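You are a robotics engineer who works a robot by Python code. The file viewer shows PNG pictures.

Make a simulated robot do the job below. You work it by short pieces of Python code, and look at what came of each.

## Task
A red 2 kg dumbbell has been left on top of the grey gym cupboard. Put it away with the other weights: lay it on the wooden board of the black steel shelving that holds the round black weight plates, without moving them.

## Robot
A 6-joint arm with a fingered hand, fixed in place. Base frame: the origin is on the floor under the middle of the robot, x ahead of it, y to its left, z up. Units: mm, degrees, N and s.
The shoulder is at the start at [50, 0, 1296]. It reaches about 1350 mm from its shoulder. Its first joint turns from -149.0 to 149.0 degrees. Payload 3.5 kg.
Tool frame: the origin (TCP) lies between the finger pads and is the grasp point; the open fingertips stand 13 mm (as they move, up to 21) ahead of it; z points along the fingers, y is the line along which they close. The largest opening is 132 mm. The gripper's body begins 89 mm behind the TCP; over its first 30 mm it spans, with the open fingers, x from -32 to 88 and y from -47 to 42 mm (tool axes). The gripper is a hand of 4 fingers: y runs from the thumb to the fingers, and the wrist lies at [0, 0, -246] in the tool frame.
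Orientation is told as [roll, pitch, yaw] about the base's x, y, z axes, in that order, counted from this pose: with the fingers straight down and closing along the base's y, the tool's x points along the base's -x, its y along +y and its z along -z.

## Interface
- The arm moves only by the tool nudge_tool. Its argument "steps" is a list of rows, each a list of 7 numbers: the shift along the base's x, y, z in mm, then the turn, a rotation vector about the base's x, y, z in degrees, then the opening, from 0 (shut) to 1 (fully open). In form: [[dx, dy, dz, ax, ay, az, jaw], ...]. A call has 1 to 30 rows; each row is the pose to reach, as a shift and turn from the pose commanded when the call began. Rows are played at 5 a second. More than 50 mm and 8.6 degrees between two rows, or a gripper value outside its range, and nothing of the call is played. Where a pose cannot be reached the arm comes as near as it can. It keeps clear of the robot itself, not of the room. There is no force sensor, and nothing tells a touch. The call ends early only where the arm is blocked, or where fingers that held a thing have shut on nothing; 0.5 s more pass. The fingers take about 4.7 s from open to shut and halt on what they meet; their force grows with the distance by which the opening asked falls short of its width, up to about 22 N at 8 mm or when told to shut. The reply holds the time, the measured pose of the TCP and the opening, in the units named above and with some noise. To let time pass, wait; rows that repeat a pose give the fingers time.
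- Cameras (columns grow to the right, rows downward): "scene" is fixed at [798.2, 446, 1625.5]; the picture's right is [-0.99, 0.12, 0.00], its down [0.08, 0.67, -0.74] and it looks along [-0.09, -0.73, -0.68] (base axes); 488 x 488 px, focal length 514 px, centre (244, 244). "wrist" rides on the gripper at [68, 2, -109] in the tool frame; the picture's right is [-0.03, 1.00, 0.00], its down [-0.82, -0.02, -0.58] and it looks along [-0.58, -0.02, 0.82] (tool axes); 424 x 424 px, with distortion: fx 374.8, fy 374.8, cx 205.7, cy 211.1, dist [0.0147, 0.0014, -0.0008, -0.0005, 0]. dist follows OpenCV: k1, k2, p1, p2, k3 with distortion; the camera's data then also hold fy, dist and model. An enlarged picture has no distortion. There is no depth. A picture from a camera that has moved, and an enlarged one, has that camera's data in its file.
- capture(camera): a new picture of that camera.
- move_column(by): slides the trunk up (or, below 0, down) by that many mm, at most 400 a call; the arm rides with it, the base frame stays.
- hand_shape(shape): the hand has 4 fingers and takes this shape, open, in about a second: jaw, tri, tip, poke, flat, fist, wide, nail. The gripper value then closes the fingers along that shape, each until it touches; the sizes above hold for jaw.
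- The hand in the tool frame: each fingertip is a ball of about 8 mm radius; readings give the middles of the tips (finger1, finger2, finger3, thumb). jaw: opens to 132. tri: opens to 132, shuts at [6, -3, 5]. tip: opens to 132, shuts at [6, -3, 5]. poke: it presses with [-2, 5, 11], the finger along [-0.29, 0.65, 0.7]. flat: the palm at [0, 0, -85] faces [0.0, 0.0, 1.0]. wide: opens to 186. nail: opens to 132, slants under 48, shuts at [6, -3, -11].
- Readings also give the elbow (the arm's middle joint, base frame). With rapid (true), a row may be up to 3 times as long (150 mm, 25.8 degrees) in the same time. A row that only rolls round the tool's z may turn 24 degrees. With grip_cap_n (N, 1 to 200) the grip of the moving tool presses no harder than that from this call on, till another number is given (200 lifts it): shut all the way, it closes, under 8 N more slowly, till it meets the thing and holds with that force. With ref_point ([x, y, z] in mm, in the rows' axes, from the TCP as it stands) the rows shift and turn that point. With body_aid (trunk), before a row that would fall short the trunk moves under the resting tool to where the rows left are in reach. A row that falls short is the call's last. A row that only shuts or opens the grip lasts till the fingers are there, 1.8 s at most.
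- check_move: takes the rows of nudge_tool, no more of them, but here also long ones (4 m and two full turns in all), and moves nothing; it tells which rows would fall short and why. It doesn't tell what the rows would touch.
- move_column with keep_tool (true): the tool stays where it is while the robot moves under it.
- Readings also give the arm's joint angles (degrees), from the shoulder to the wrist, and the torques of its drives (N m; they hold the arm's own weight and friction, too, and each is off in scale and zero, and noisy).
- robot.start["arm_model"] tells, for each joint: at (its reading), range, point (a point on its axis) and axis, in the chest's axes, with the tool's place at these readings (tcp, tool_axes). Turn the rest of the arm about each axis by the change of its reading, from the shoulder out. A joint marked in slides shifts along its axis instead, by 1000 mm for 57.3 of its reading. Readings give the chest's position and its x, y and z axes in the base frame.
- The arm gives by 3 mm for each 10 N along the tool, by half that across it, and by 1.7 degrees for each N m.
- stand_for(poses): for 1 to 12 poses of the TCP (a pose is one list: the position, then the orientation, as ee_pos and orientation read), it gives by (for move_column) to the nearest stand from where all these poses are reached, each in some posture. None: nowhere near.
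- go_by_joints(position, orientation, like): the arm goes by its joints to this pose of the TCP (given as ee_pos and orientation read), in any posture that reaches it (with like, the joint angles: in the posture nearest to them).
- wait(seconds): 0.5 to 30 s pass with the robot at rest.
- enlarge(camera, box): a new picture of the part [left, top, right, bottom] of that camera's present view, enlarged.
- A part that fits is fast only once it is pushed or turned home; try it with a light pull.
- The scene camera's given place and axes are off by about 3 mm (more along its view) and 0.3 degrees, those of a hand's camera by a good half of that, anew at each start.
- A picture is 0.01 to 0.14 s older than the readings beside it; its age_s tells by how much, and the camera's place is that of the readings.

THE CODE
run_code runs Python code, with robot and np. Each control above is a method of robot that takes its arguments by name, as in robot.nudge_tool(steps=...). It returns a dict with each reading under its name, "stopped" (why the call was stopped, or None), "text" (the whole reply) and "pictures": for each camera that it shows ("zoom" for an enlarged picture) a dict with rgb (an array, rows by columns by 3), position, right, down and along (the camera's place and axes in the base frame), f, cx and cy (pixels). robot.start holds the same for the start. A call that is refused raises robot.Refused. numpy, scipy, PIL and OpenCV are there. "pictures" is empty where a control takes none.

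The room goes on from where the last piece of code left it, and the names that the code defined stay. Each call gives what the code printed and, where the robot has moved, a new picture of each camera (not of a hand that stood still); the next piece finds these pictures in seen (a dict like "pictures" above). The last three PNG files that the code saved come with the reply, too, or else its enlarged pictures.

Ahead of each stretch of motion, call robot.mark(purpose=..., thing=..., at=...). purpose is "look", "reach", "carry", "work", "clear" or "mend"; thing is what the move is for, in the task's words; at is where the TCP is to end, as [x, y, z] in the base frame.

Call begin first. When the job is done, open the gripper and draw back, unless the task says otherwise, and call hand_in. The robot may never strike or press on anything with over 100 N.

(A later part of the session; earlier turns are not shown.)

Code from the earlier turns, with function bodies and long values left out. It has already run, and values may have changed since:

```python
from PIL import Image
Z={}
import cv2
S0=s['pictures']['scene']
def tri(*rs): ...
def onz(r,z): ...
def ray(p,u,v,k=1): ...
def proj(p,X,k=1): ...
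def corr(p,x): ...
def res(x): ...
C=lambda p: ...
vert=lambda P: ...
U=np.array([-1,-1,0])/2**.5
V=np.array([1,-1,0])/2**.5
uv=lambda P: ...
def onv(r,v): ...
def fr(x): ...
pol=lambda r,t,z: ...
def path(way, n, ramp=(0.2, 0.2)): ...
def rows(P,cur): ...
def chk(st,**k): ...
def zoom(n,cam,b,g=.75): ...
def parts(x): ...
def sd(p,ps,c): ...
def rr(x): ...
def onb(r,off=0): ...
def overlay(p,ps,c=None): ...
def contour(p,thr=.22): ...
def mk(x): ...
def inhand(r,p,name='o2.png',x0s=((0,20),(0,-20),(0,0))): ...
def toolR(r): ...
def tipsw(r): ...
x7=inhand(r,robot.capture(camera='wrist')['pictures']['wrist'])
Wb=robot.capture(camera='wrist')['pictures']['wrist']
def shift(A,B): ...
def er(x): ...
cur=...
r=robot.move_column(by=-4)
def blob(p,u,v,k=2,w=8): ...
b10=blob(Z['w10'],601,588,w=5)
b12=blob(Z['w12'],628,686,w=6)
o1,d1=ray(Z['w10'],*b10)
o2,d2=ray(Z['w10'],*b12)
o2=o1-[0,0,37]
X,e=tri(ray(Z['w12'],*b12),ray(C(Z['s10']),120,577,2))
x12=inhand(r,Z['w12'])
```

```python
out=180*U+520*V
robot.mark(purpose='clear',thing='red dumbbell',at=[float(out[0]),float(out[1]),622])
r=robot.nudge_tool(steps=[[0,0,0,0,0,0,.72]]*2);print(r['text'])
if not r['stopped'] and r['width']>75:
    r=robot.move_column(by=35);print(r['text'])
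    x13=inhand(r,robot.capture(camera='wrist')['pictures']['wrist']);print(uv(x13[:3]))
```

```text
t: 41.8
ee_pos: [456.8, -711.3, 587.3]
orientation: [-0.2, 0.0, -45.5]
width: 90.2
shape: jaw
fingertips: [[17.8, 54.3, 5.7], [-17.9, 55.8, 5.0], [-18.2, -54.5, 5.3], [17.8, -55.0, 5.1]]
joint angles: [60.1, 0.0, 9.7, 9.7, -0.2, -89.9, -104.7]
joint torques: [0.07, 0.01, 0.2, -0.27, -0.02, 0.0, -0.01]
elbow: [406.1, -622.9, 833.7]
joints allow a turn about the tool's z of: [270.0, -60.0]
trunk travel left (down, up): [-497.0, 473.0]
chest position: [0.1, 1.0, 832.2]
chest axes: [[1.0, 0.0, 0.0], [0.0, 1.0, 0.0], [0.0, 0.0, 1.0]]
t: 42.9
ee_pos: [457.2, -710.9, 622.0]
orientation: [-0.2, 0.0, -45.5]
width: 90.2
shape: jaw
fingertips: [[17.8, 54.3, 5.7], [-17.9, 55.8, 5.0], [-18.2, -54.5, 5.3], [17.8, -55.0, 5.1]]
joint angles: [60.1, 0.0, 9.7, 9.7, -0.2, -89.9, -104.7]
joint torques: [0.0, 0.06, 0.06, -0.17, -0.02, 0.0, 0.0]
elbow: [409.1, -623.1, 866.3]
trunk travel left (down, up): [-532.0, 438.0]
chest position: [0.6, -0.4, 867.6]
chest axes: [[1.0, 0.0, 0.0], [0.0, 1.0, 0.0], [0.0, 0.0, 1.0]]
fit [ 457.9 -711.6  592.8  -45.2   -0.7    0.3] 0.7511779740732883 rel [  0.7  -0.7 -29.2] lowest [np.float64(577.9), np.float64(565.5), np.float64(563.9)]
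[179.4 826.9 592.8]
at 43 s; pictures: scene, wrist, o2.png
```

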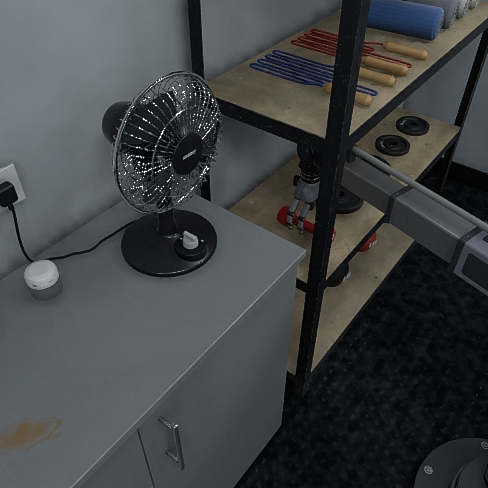

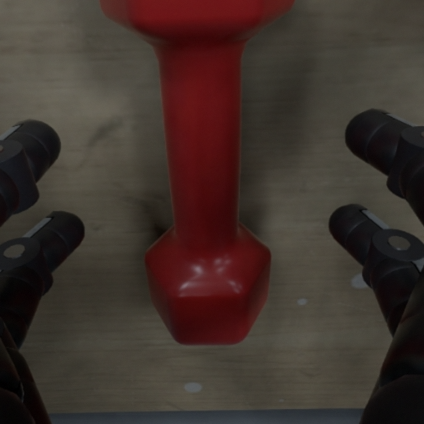

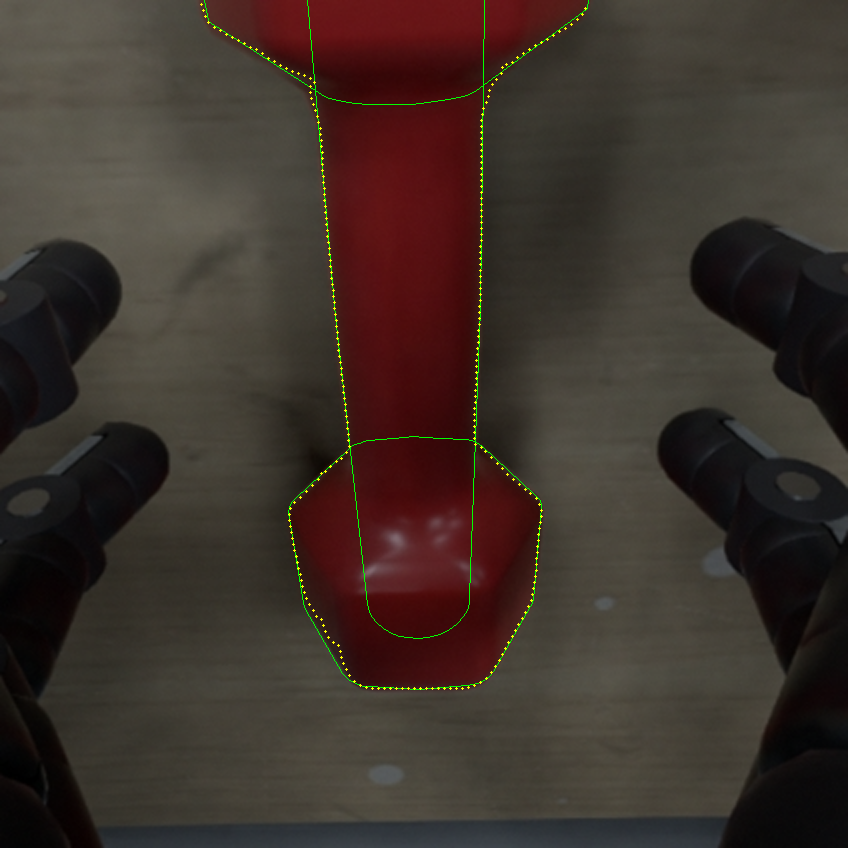

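```python
cur[4]=.72
mid=180*U+640*V
P4=path([cur,[mid[0],mid[1],0,-45.4,.78],[out[0],out[1],0,-45.4,1]],12,(.3,.3))
st4=rows(P4,cur);c=chk(st4);print(c)
if c.startswith('every'):
    r=robot.nudge_tool(steps=st4);print(r['text'])
    zoom('end','scene',[270,120,450,300],1)
    E=robot.capture(camera='scene')['pictures']['scene']['rgb']
    df=np.abs(cv2.GaussianBlur(E,(3,3),1).astype(int)-cv2.GaussianBlur(S0['rgb'],(3,3),1))
    Image.fromarray(np.clip(df*5,0,255).astype(np.uint8)).resize((976,976)).save('diff.png')
```

```text
every row is in reach
t: 45.8
ee_pos: [240.9, -494.3, 620.8]
orientation: [-0.2, 0.0, -45.5]
width: 131.3
shape: jaw
fingertips: [[18.3, 74.3, 4.6], [-19.5, 73.5, 5.9], [-17.7, -72.9, 5.3], [17.9, -74.1, 5.7]]
joint angles: [68.8, 0.0, 1.4, 1.4, -0.2, -89.9, -113.4]
joint torques: [-0.28, 0.03, 0.26, 0.21, -0.06, -0.06, 0.03]
elbow: [205.6, -399.1, 864.7]
joints allow a turn about the tool's z of: [280.0, -50.0]
trunk travel left (down, up): [-532.0, 438.0]
chest position: [0.6, -0.4, 867.6]
chest axes: [[1.0, 0.0, 0.0], [0.0, 1.0, 0.0], [0.0, 0.0, 1.0]]
end (488, 488, 3) {'position': [798.2, 446.0, 1625.5], 'right': [-0.9922, 0.1249, 0.0], 'down': [0.0847, 0.6726, -0.7352], 'along': [-0.0918, -0.7294, -0.6779], 'f': 1393.8, 'cx': -70.5, 'cy': 336.2, 'age_s': 0.127}
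at 46 s; pictures: scene, wrist, end.png, diff.png
```

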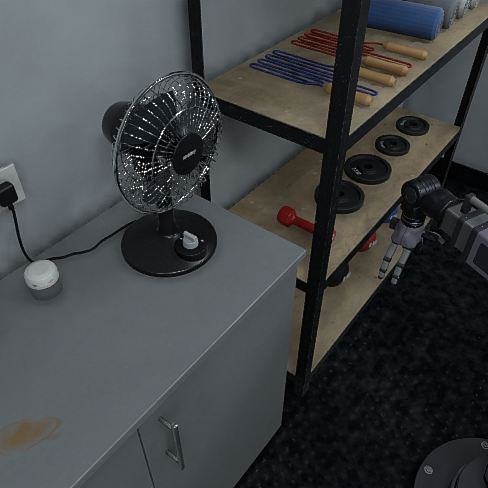

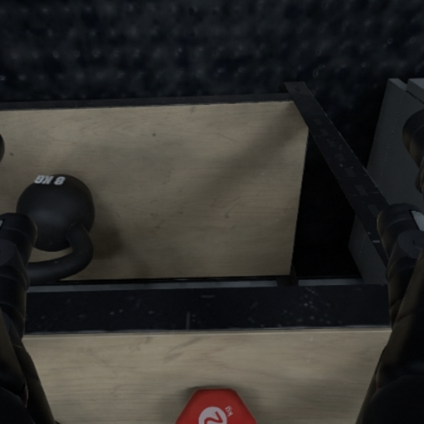

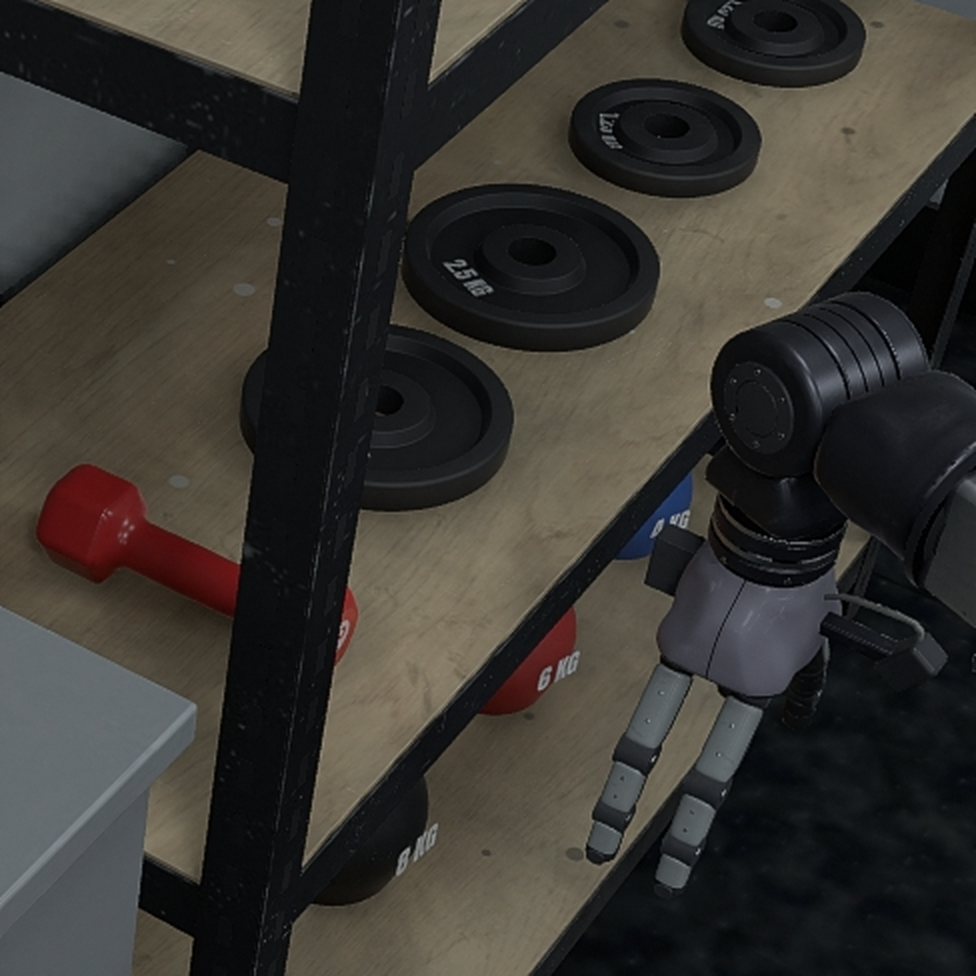

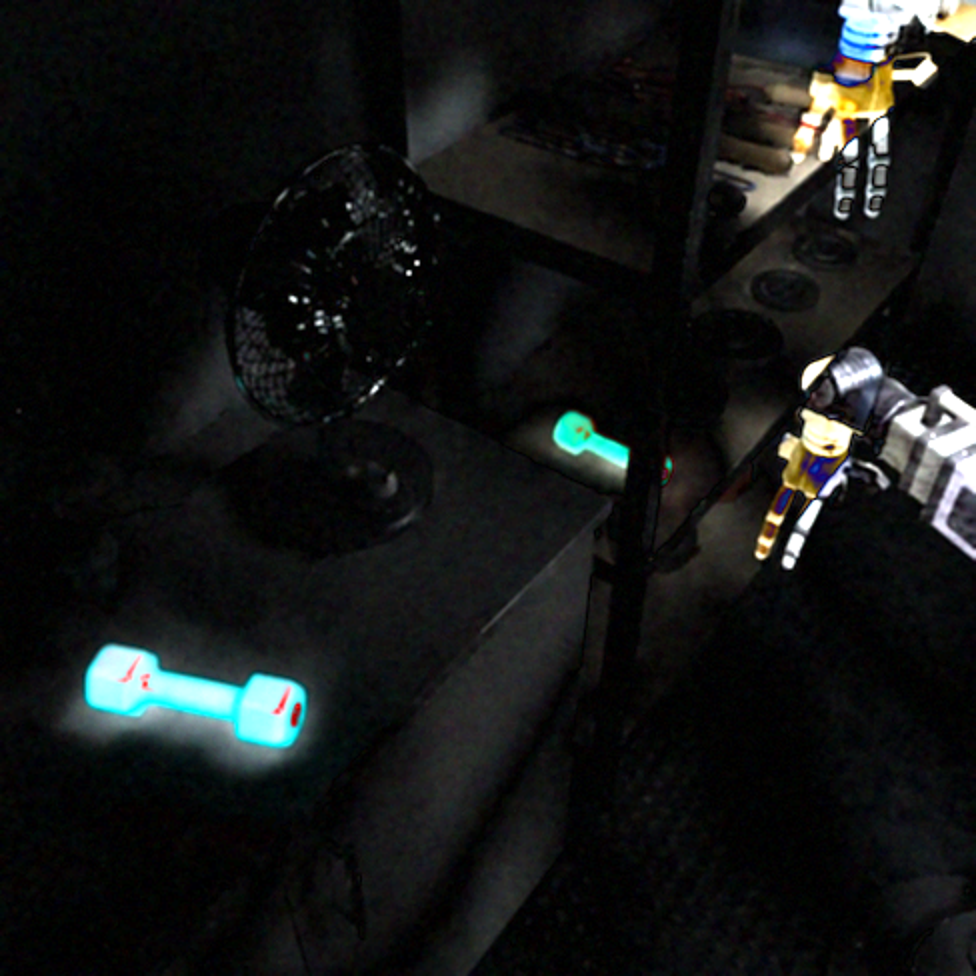

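Request:
hand_in()

```text
Handed in.
```

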